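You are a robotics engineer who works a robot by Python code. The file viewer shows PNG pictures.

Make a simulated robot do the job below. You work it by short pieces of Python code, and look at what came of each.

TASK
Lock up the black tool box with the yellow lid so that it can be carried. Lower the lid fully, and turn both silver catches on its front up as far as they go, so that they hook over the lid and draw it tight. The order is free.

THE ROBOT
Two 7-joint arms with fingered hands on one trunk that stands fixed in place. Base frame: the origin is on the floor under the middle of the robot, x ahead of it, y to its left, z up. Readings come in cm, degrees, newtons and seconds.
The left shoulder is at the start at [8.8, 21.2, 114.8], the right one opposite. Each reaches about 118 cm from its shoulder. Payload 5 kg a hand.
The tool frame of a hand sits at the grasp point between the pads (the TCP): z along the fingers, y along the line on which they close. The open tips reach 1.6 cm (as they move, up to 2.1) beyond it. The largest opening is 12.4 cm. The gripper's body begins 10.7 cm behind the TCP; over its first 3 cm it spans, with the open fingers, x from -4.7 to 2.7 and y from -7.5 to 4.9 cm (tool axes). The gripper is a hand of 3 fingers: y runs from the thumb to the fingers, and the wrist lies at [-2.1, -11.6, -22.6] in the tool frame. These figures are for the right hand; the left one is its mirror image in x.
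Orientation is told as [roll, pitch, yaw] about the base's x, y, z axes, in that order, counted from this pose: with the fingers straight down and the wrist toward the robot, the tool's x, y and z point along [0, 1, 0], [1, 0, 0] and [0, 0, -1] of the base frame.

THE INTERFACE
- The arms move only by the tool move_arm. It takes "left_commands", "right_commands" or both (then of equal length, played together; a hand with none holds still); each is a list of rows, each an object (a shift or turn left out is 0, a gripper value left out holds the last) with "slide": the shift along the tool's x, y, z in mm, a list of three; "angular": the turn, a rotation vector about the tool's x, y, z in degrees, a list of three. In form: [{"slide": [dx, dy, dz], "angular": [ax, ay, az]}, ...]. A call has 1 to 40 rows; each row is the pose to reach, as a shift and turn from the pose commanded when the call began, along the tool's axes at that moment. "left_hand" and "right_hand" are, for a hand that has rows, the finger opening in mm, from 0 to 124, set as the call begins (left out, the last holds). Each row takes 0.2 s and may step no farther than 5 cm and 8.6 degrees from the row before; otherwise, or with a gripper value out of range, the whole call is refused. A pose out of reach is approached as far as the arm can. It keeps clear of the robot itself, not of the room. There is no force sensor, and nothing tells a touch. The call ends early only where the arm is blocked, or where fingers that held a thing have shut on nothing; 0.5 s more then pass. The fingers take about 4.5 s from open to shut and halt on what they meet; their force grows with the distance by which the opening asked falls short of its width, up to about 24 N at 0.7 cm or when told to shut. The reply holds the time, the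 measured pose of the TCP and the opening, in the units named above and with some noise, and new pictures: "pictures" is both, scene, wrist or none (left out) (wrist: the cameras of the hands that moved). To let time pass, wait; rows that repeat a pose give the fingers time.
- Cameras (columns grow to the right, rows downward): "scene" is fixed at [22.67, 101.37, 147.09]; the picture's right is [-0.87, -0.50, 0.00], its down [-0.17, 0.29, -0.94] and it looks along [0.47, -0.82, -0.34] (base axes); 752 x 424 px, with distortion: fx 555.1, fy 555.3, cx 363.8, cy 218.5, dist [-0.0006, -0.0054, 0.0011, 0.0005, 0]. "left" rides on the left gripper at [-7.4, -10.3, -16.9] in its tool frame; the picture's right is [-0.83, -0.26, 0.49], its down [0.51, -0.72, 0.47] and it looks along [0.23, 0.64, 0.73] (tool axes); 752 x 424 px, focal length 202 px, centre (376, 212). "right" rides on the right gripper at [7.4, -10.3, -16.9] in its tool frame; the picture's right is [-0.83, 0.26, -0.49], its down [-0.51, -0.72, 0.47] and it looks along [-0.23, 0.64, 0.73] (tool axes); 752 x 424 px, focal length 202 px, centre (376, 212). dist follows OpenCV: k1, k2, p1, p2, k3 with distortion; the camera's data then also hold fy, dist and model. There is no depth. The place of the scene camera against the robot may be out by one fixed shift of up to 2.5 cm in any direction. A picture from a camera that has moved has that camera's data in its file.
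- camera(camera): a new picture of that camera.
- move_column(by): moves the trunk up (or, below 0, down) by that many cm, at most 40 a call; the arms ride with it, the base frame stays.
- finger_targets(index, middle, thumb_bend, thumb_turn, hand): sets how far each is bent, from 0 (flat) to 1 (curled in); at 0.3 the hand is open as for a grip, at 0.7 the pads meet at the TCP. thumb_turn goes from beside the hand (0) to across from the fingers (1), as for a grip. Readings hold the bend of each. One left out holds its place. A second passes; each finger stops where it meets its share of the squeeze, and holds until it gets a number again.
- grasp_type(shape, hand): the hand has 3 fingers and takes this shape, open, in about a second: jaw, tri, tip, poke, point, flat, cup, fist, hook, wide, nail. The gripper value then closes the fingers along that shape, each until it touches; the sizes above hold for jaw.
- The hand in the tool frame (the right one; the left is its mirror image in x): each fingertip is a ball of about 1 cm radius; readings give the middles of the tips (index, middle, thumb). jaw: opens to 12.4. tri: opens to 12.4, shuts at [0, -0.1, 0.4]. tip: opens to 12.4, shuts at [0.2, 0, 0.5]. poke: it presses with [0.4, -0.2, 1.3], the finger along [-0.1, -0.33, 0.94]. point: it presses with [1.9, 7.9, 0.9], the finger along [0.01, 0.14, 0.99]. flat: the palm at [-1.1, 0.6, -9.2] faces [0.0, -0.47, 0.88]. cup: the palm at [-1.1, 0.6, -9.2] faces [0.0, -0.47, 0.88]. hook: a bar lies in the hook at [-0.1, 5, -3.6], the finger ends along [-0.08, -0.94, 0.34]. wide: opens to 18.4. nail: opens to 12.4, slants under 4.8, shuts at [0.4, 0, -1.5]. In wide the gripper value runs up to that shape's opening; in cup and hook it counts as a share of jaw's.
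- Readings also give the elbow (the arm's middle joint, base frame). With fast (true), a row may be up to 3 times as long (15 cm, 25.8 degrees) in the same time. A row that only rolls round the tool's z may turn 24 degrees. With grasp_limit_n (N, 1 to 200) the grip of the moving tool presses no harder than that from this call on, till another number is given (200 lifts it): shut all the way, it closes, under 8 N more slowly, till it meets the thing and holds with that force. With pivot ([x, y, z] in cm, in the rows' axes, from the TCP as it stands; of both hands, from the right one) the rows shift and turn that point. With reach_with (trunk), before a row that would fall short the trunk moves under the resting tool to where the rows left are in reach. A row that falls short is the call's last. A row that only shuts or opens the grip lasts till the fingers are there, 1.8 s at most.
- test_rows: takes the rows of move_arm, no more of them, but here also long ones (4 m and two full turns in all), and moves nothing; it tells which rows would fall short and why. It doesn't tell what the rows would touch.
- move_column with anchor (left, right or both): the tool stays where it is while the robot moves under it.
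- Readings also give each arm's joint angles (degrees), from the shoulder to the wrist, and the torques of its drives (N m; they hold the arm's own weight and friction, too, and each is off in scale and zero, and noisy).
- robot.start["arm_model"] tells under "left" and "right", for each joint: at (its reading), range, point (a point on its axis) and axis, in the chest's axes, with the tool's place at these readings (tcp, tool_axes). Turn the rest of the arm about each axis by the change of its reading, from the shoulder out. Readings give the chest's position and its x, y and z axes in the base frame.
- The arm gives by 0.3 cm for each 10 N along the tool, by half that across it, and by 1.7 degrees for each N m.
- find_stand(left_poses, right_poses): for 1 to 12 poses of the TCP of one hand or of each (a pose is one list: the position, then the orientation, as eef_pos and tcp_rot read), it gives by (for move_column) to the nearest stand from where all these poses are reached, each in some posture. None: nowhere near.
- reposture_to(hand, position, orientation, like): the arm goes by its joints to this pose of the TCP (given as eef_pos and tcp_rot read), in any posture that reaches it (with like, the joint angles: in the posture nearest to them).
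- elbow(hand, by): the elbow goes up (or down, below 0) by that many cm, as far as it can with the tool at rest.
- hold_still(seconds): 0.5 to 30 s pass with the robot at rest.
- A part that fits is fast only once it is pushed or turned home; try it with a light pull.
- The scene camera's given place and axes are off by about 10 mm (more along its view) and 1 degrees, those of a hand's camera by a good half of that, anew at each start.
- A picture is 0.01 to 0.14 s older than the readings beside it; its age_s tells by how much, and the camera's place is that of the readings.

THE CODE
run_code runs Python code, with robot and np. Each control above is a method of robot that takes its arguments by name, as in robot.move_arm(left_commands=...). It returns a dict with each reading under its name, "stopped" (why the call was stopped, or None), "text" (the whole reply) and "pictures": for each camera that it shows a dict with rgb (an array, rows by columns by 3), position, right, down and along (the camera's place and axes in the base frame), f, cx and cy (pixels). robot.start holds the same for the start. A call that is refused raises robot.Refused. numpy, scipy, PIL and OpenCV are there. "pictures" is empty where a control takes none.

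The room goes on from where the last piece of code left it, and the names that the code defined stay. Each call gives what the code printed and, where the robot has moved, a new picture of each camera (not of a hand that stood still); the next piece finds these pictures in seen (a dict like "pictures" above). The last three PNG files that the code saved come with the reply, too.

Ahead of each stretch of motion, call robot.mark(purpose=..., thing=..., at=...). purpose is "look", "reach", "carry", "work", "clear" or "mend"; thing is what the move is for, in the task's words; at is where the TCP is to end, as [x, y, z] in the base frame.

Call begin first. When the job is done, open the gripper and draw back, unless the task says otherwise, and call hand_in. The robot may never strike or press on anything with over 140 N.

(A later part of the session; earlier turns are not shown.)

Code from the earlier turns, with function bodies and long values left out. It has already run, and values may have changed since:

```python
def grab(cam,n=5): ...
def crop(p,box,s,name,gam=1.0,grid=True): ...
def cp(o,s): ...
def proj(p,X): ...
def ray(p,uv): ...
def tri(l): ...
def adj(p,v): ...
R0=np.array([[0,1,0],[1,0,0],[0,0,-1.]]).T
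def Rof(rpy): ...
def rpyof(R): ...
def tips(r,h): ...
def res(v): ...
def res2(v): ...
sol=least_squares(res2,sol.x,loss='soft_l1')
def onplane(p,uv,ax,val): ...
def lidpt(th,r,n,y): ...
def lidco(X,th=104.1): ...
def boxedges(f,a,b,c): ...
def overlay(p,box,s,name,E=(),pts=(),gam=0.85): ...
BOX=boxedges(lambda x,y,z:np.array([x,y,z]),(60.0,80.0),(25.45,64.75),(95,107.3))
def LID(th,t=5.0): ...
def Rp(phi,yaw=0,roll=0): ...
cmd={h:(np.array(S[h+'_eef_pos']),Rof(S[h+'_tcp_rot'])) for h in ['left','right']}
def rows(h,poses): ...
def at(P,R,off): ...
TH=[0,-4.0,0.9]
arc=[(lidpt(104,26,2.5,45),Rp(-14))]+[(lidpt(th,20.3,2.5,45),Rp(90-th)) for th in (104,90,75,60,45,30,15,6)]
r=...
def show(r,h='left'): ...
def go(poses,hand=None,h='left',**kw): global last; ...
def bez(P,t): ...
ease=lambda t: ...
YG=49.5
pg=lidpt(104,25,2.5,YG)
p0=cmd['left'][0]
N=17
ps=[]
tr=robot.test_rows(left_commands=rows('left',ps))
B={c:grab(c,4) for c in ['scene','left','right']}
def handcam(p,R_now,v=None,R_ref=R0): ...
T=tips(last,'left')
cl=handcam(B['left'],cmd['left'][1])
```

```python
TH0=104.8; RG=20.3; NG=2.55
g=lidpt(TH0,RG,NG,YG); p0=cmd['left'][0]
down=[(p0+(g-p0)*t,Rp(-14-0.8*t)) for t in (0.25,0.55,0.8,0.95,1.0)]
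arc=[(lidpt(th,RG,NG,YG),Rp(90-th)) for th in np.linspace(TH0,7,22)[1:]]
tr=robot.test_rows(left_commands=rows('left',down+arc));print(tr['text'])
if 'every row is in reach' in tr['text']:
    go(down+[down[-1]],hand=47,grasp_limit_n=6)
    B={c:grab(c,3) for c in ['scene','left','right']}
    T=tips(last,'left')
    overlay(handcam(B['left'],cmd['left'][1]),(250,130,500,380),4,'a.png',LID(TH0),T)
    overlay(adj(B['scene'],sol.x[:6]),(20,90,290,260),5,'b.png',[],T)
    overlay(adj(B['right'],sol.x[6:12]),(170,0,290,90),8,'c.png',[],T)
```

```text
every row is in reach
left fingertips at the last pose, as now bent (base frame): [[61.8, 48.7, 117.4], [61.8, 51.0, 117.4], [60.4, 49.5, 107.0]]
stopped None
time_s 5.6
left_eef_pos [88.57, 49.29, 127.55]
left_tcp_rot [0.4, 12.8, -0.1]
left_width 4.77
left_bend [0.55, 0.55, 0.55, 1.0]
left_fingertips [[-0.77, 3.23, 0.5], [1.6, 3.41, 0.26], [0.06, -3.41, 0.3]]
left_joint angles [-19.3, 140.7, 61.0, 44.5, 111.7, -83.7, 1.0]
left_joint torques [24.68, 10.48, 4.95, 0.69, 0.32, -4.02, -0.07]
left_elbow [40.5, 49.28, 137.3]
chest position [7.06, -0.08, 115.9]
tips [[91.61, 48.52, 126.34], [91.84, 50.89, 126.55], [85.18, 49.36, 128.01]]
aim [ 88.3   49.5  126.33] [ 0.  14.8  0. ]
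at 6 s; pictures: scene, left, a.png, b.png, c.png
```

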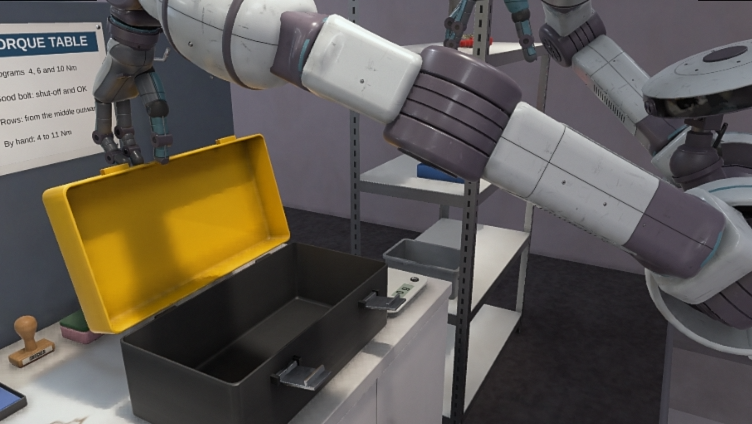

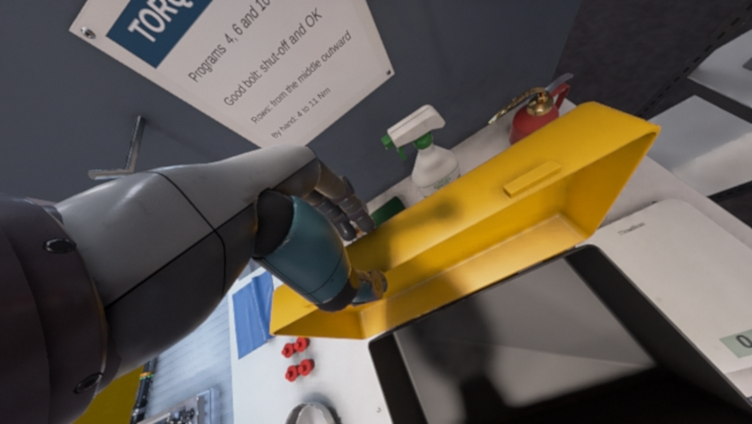

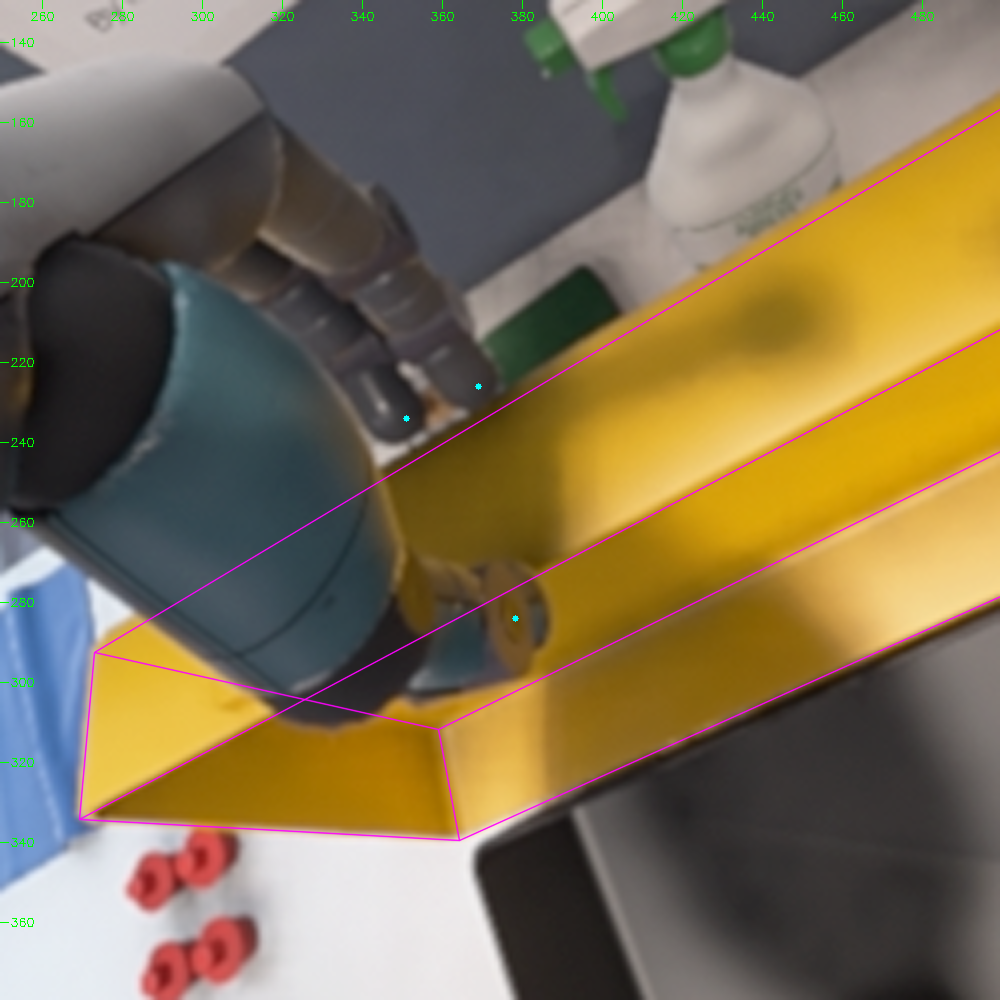

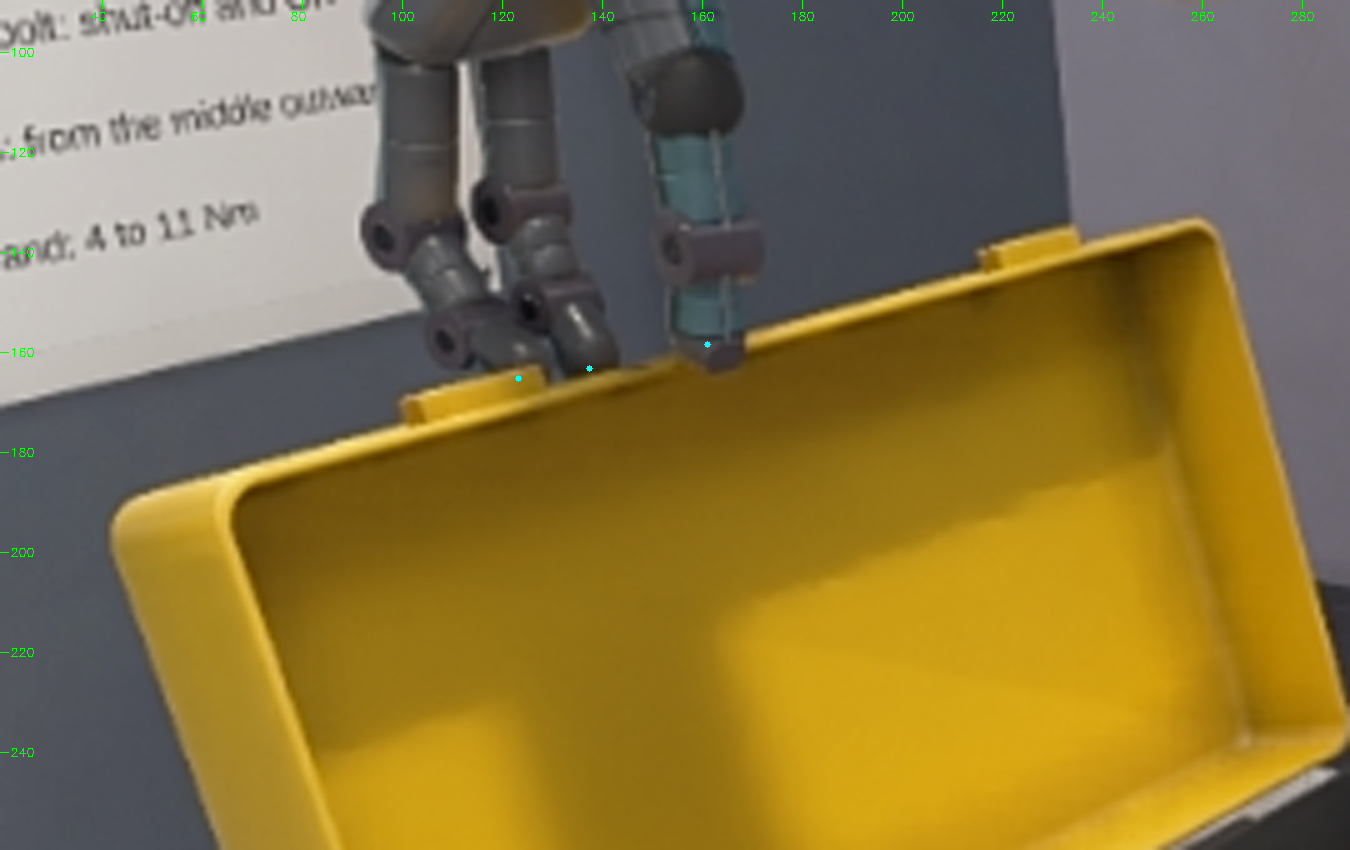

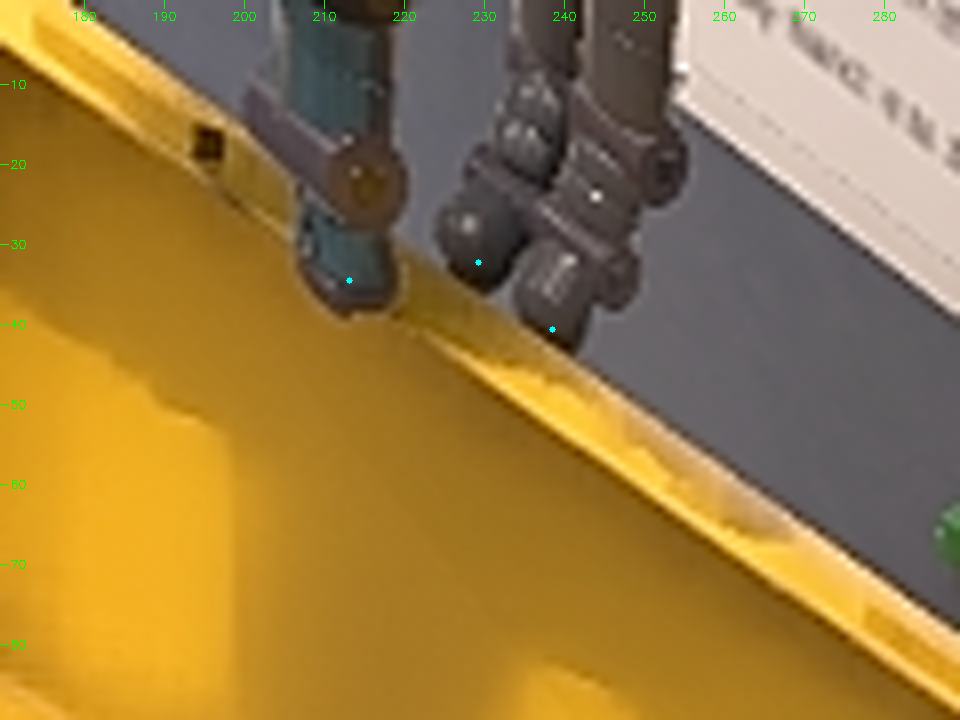

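```python
TH0=104.4
RG=20.0
robot.mark(purpose='mend',thing='yellow lid',at=list(map(float,lidpt(TH0,RG,NG,YG))))
ps=[(lidpt(TH0,r,NG,YG),Rp(90-TH0)) for r in (21.7,21.9,21.8,21.4,20.8,20.3,RG)]
go(ps,hand=70,grasp_limit_n=10)
def look(lid=None,b1=(250,130,500,380),b2=(20,90,290,260),b3=(170,0,290,90),s=(4,5,8),E=()):
    global B,T,cl,cs,cr
    B={c:grab(c,3) for c in ['scene','left','right']}
    T=tips(last,'left')
    E=list(E)+(LID(lid) if lid is not None else [])
    cl=handcam(B['left'],cmd['left'][1]);cs=adj(B['scene'],sol.x[:6]);cr=handcam(B['right'],cmd['right'][1],sol.x[6:12])
    overlay(cl,b1,s[0],'a.png',E,T)
    overlay(cs,b2,s[1],'b.png',E,T)
    overlay(cr,b3,s[2],'c.png',E,T)
look(TH0)
```

```text
stopped None
time_s 7.4
left_eef_pos [87.95, 49.53, 126.1]
left_tcp_rot [0.2, 14.5, -0.3]
left_width 6.87
left_bend [0.47, 0.47, 0.49, 1.0]
left_fingertips [[-0.89, 4.47, 0.55], [1.64, 4.47, 0.53], [-0.03, -4.59, 0.28]]
left_joint angles [-19.4, 139.5, 60.5, 46.6, 111.7, -84.0, 1.9]
left_joint torques [40.98, 15.6, 13.6, -4.89, 0.33, 0.7, 0.12]
left_elbow [40.14, 50.11, 136.68]
chest position [7.15, 0.07, 115.88]
tips [[92.13, 48.62, 124.45], [92.15, 51.15, 124.47], [83.44, 49.52, 126.98]]
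aim [ 88.09  49.5  126.09] [ 0.  14.4  0. ]
at 7 s; pictures: scene, left, a.png, b.png, c.png
```

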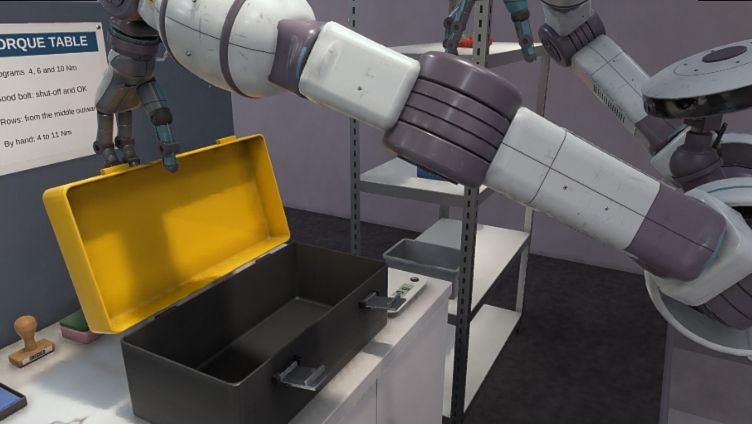

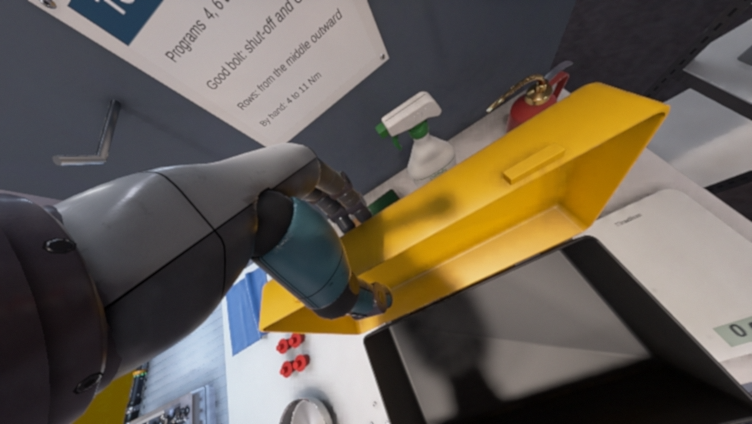

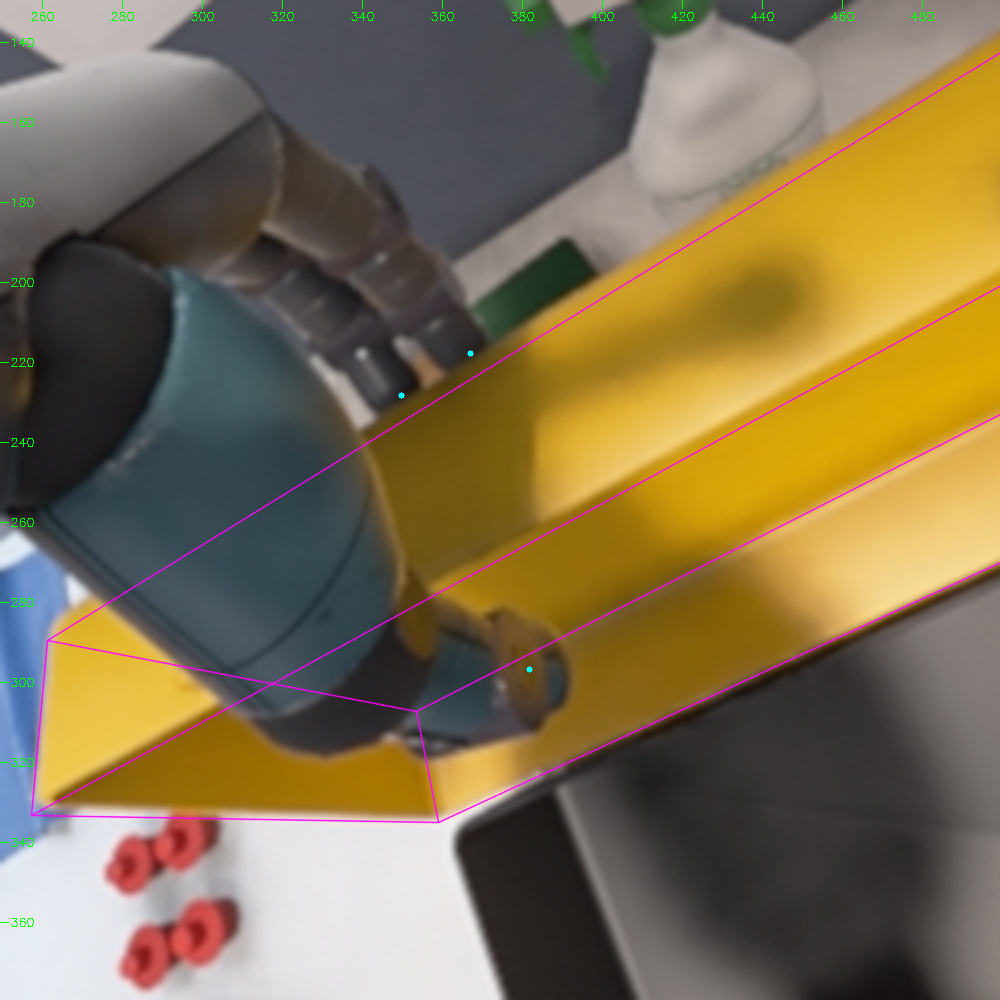

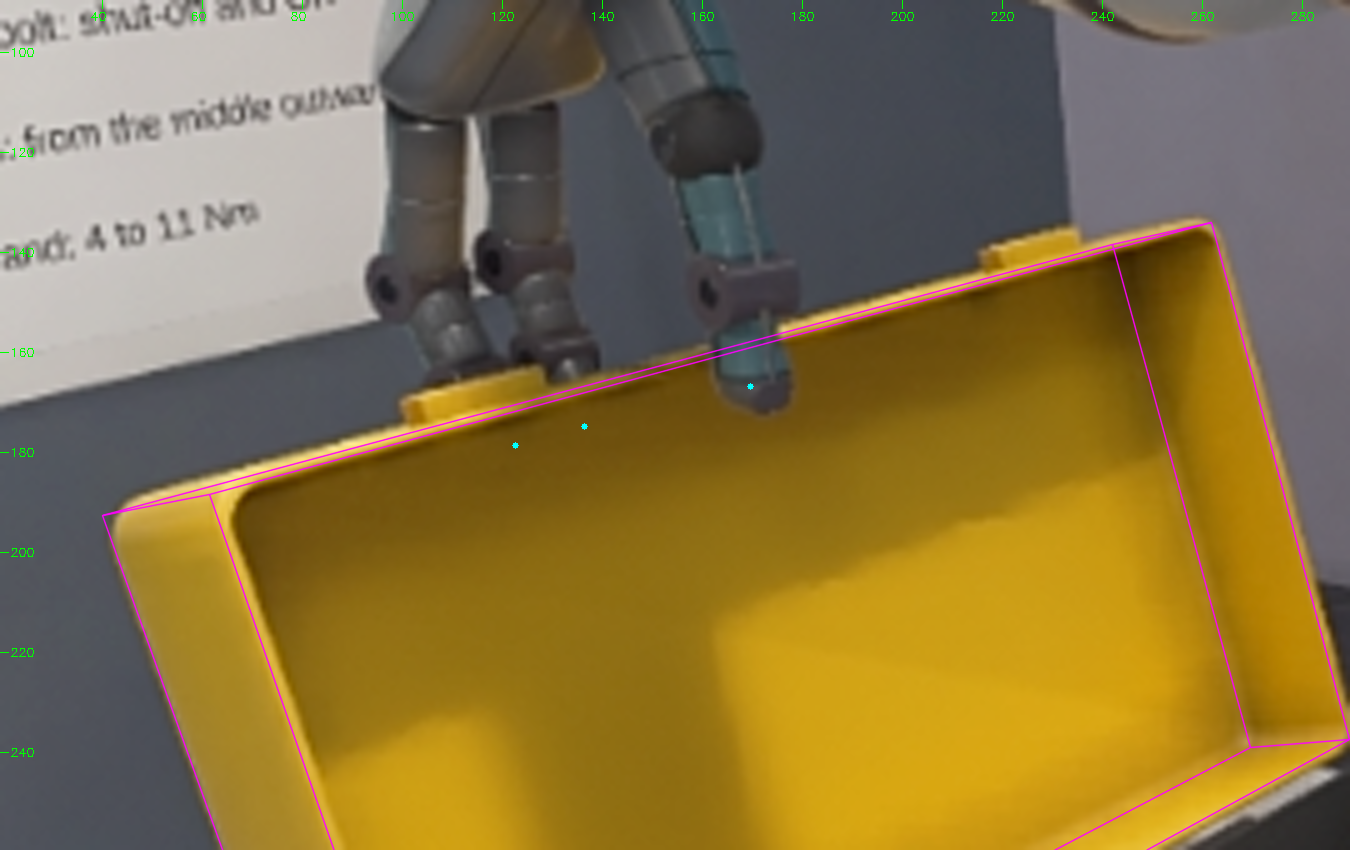

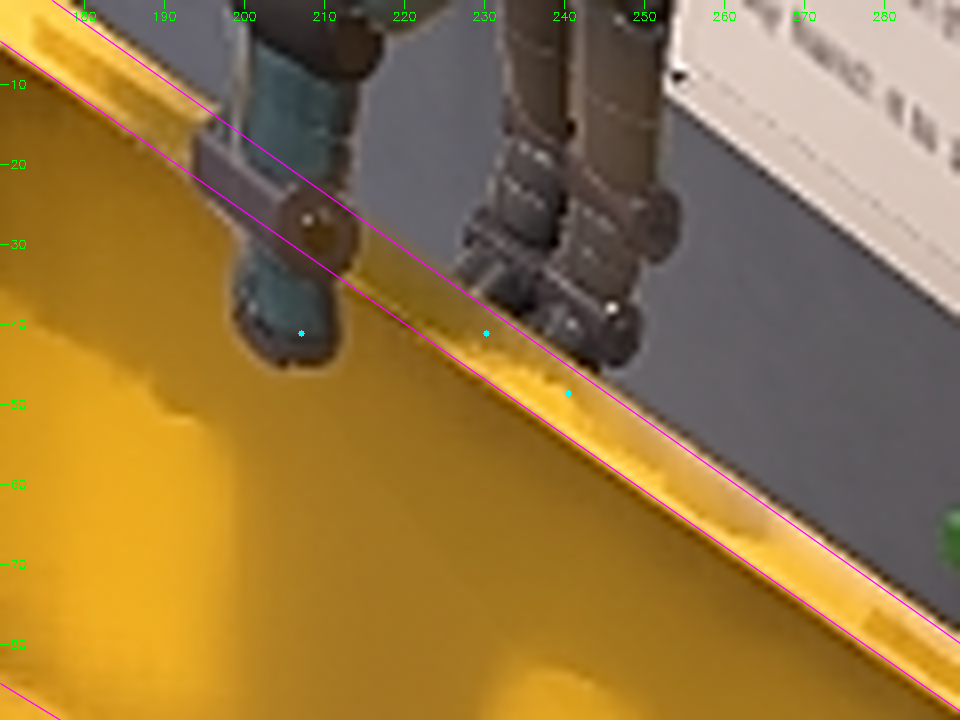

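```python
H=np.array([80.5,0,107.35])
TH0=104.9
print(lidco(cmd['left'][0],TH0))
N=20
ths=[TH0+(11-TH0)*(0.75*ease(i/N)+0.25*i/N) for i in range(1,N+1)]
ps=[cmd['left']]+[(lidpt(th,20.05,2.5,YG),Rp(90.5-th)) for th in ths]
tr=robot.test_rows(left_commands=rows('left',ps));print(tr['text'])
if 'every row is in reach' in tr['text']:
    robot.mark(purpose='work',thing='yellow lid',at=list(map(float,lidpt(0,20.05,2.5,YG))))
    go(ps,hand=49,grasp_limit_n=8)
    look(11,b1=(200,50,752,424),b2=(100,200,460,424),b3=(0,60,320,270),s=(3,4,4),E=BOX)
```

```text
[20.06  2.52 49.5 ]
every row is in reach
left fingertips at the last pose, as now bent (base frame): [[62.5, 48.6, 117.9], [62.5, 51.1, 117.9], [60.6, 49.5, 109.0]]
stopped None
time_s 13.1
left_eef_pos [61.15, 49.35, 113.5]
left_tcp_rot [0.7, -79.4, -0.8]
left_width 4.87
left_bend [0.54, 0.54, 0.54, 1.0]
left_fingertips [[-0.89, 3.36, 0.55], [1.64, 3.41, 0.59], [-0.05, -3.66, 0.5]]
left_joint angles [12.6, 43.0, 38.6, 134.6, 10.2, -12.3, 45.0]
left_joint torques [8.08, 26.56, 13.0, 8.72, -0.18, 1.24, 0.33]
left_elbow [-0.14, 55.72, 82.26]
chest position [7.13, 0.07, 115.91]
tips [[62.31, 48.45, 116.7], [62.36, 50.98, 116.75], [60.97, 49.31, 109.81]]
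aim [ 61.3   49.5  113.63] [  0.  -79.5   0. ]
at 13 s; pictures: scene, left, a.png, b.png, c.png
```

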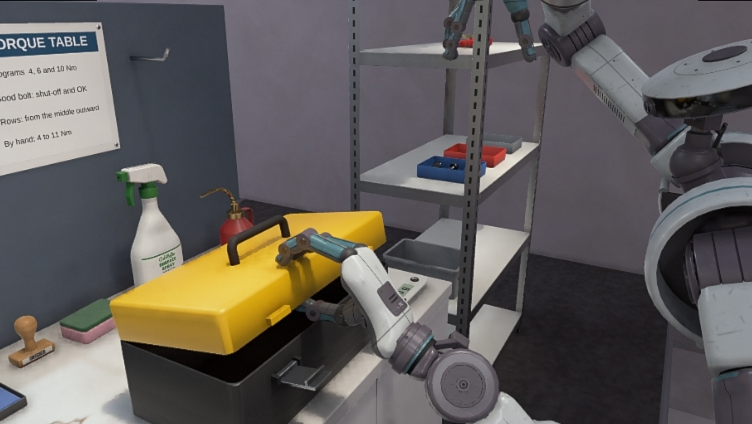

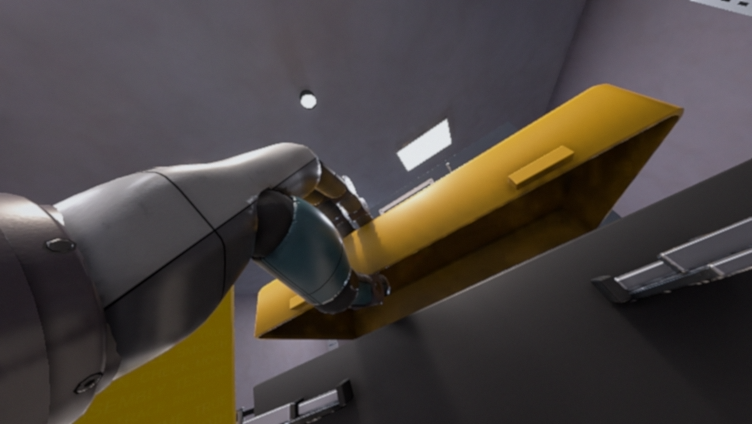

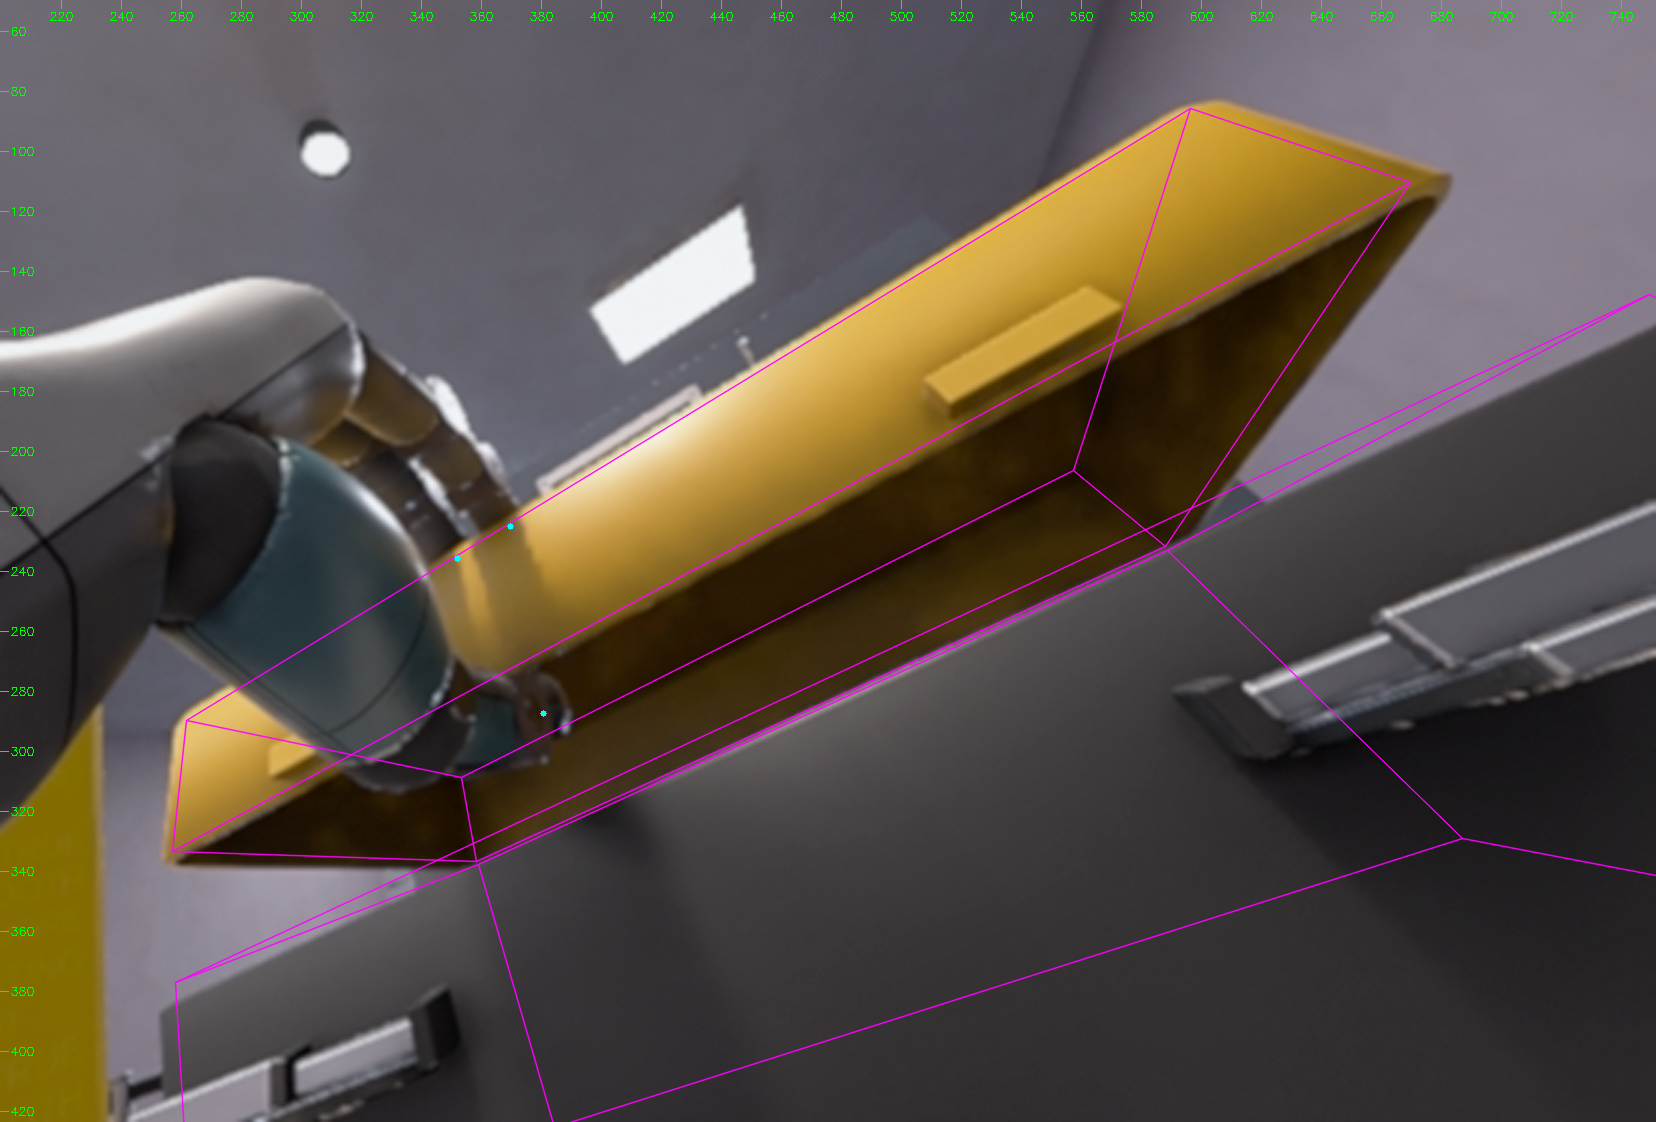

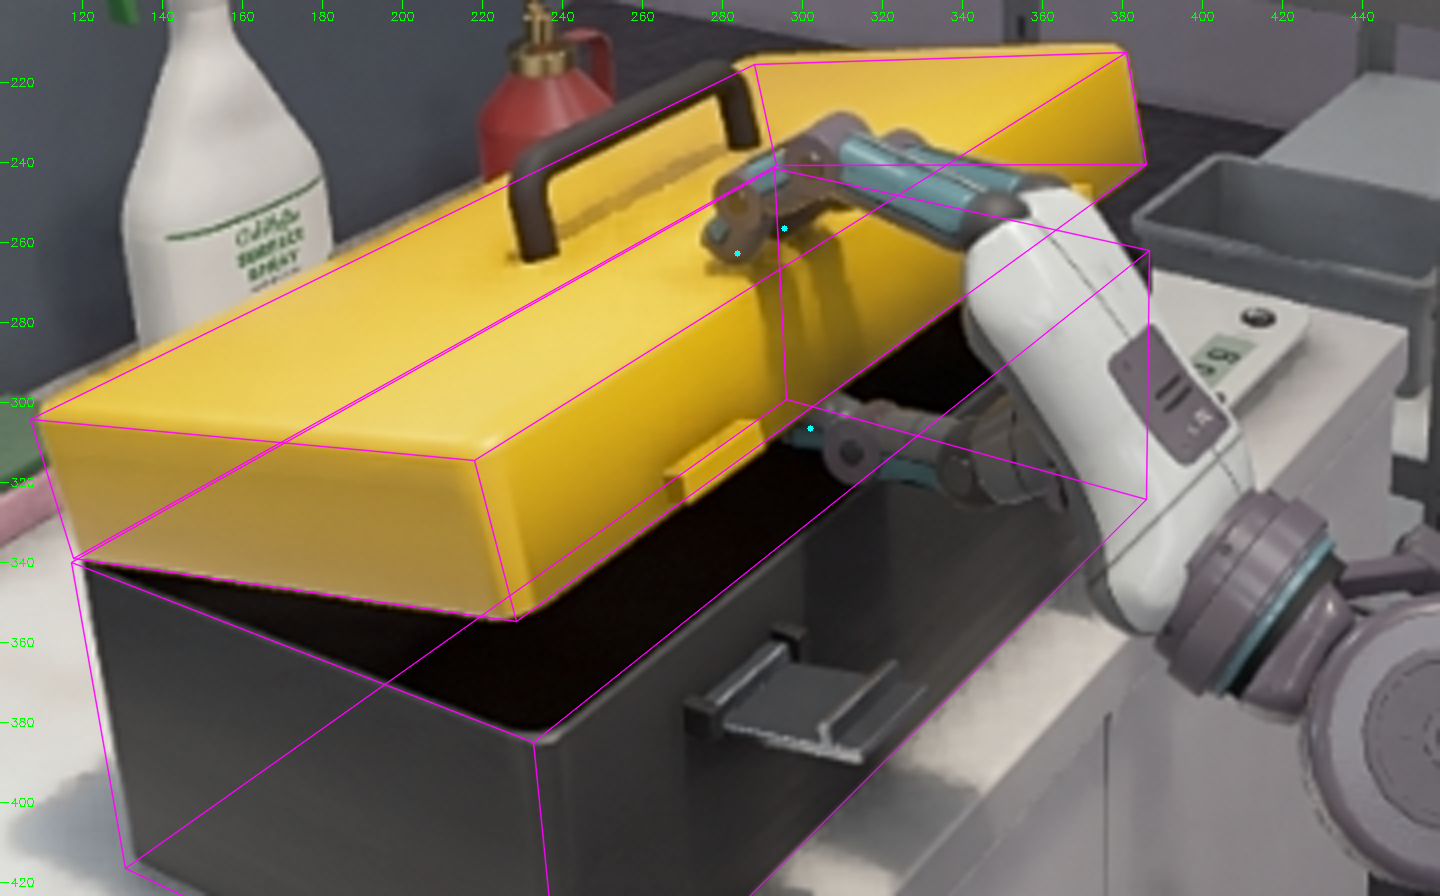

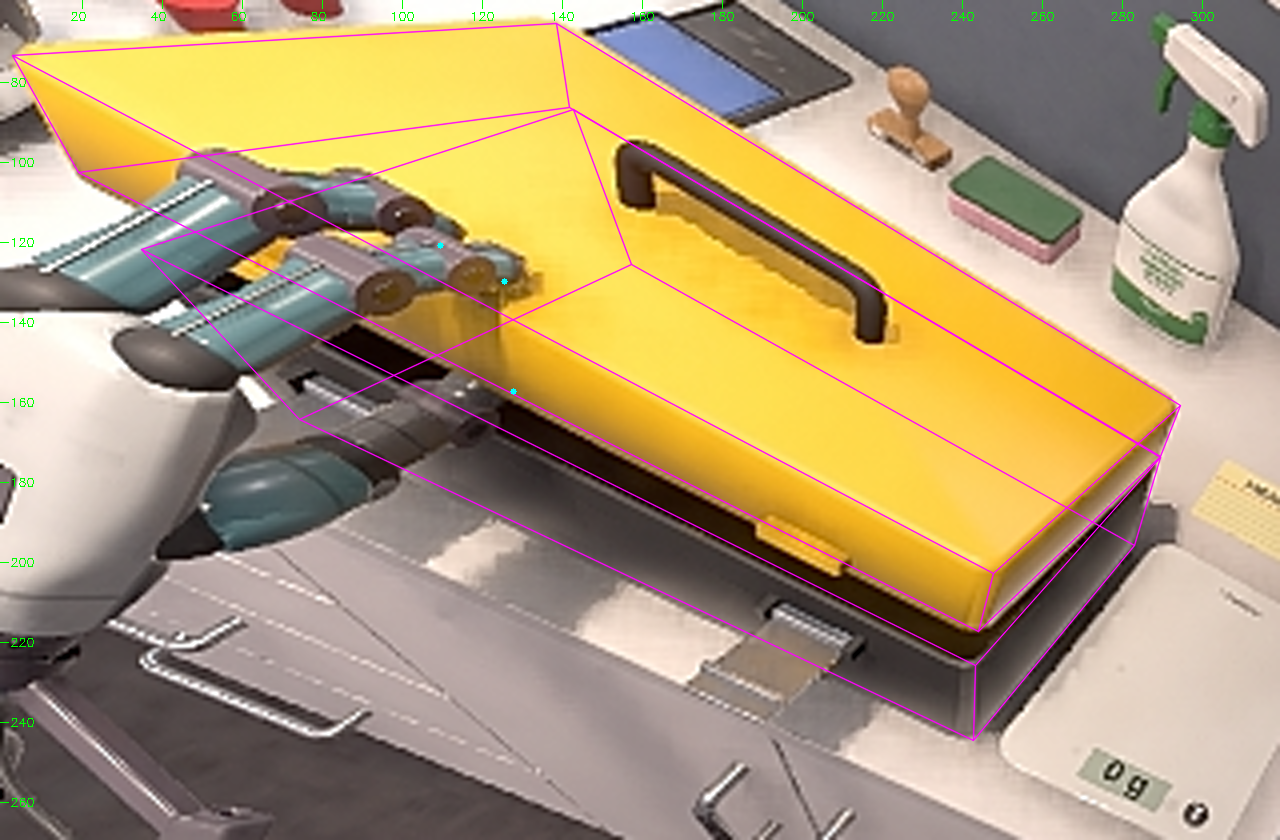

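```python
B3=B; r3=last
crop(B3['left'],(490,90,752,320),6,'a.png',0.6)
crop(B3['scene'],(215,225,400,400),8,'b.png',0.7)
crop(B3['right'],(60,100,260,250),8,'c.png',0.8)
```

```text
at 13 s; pictures: a.png, b.png, c.png
```

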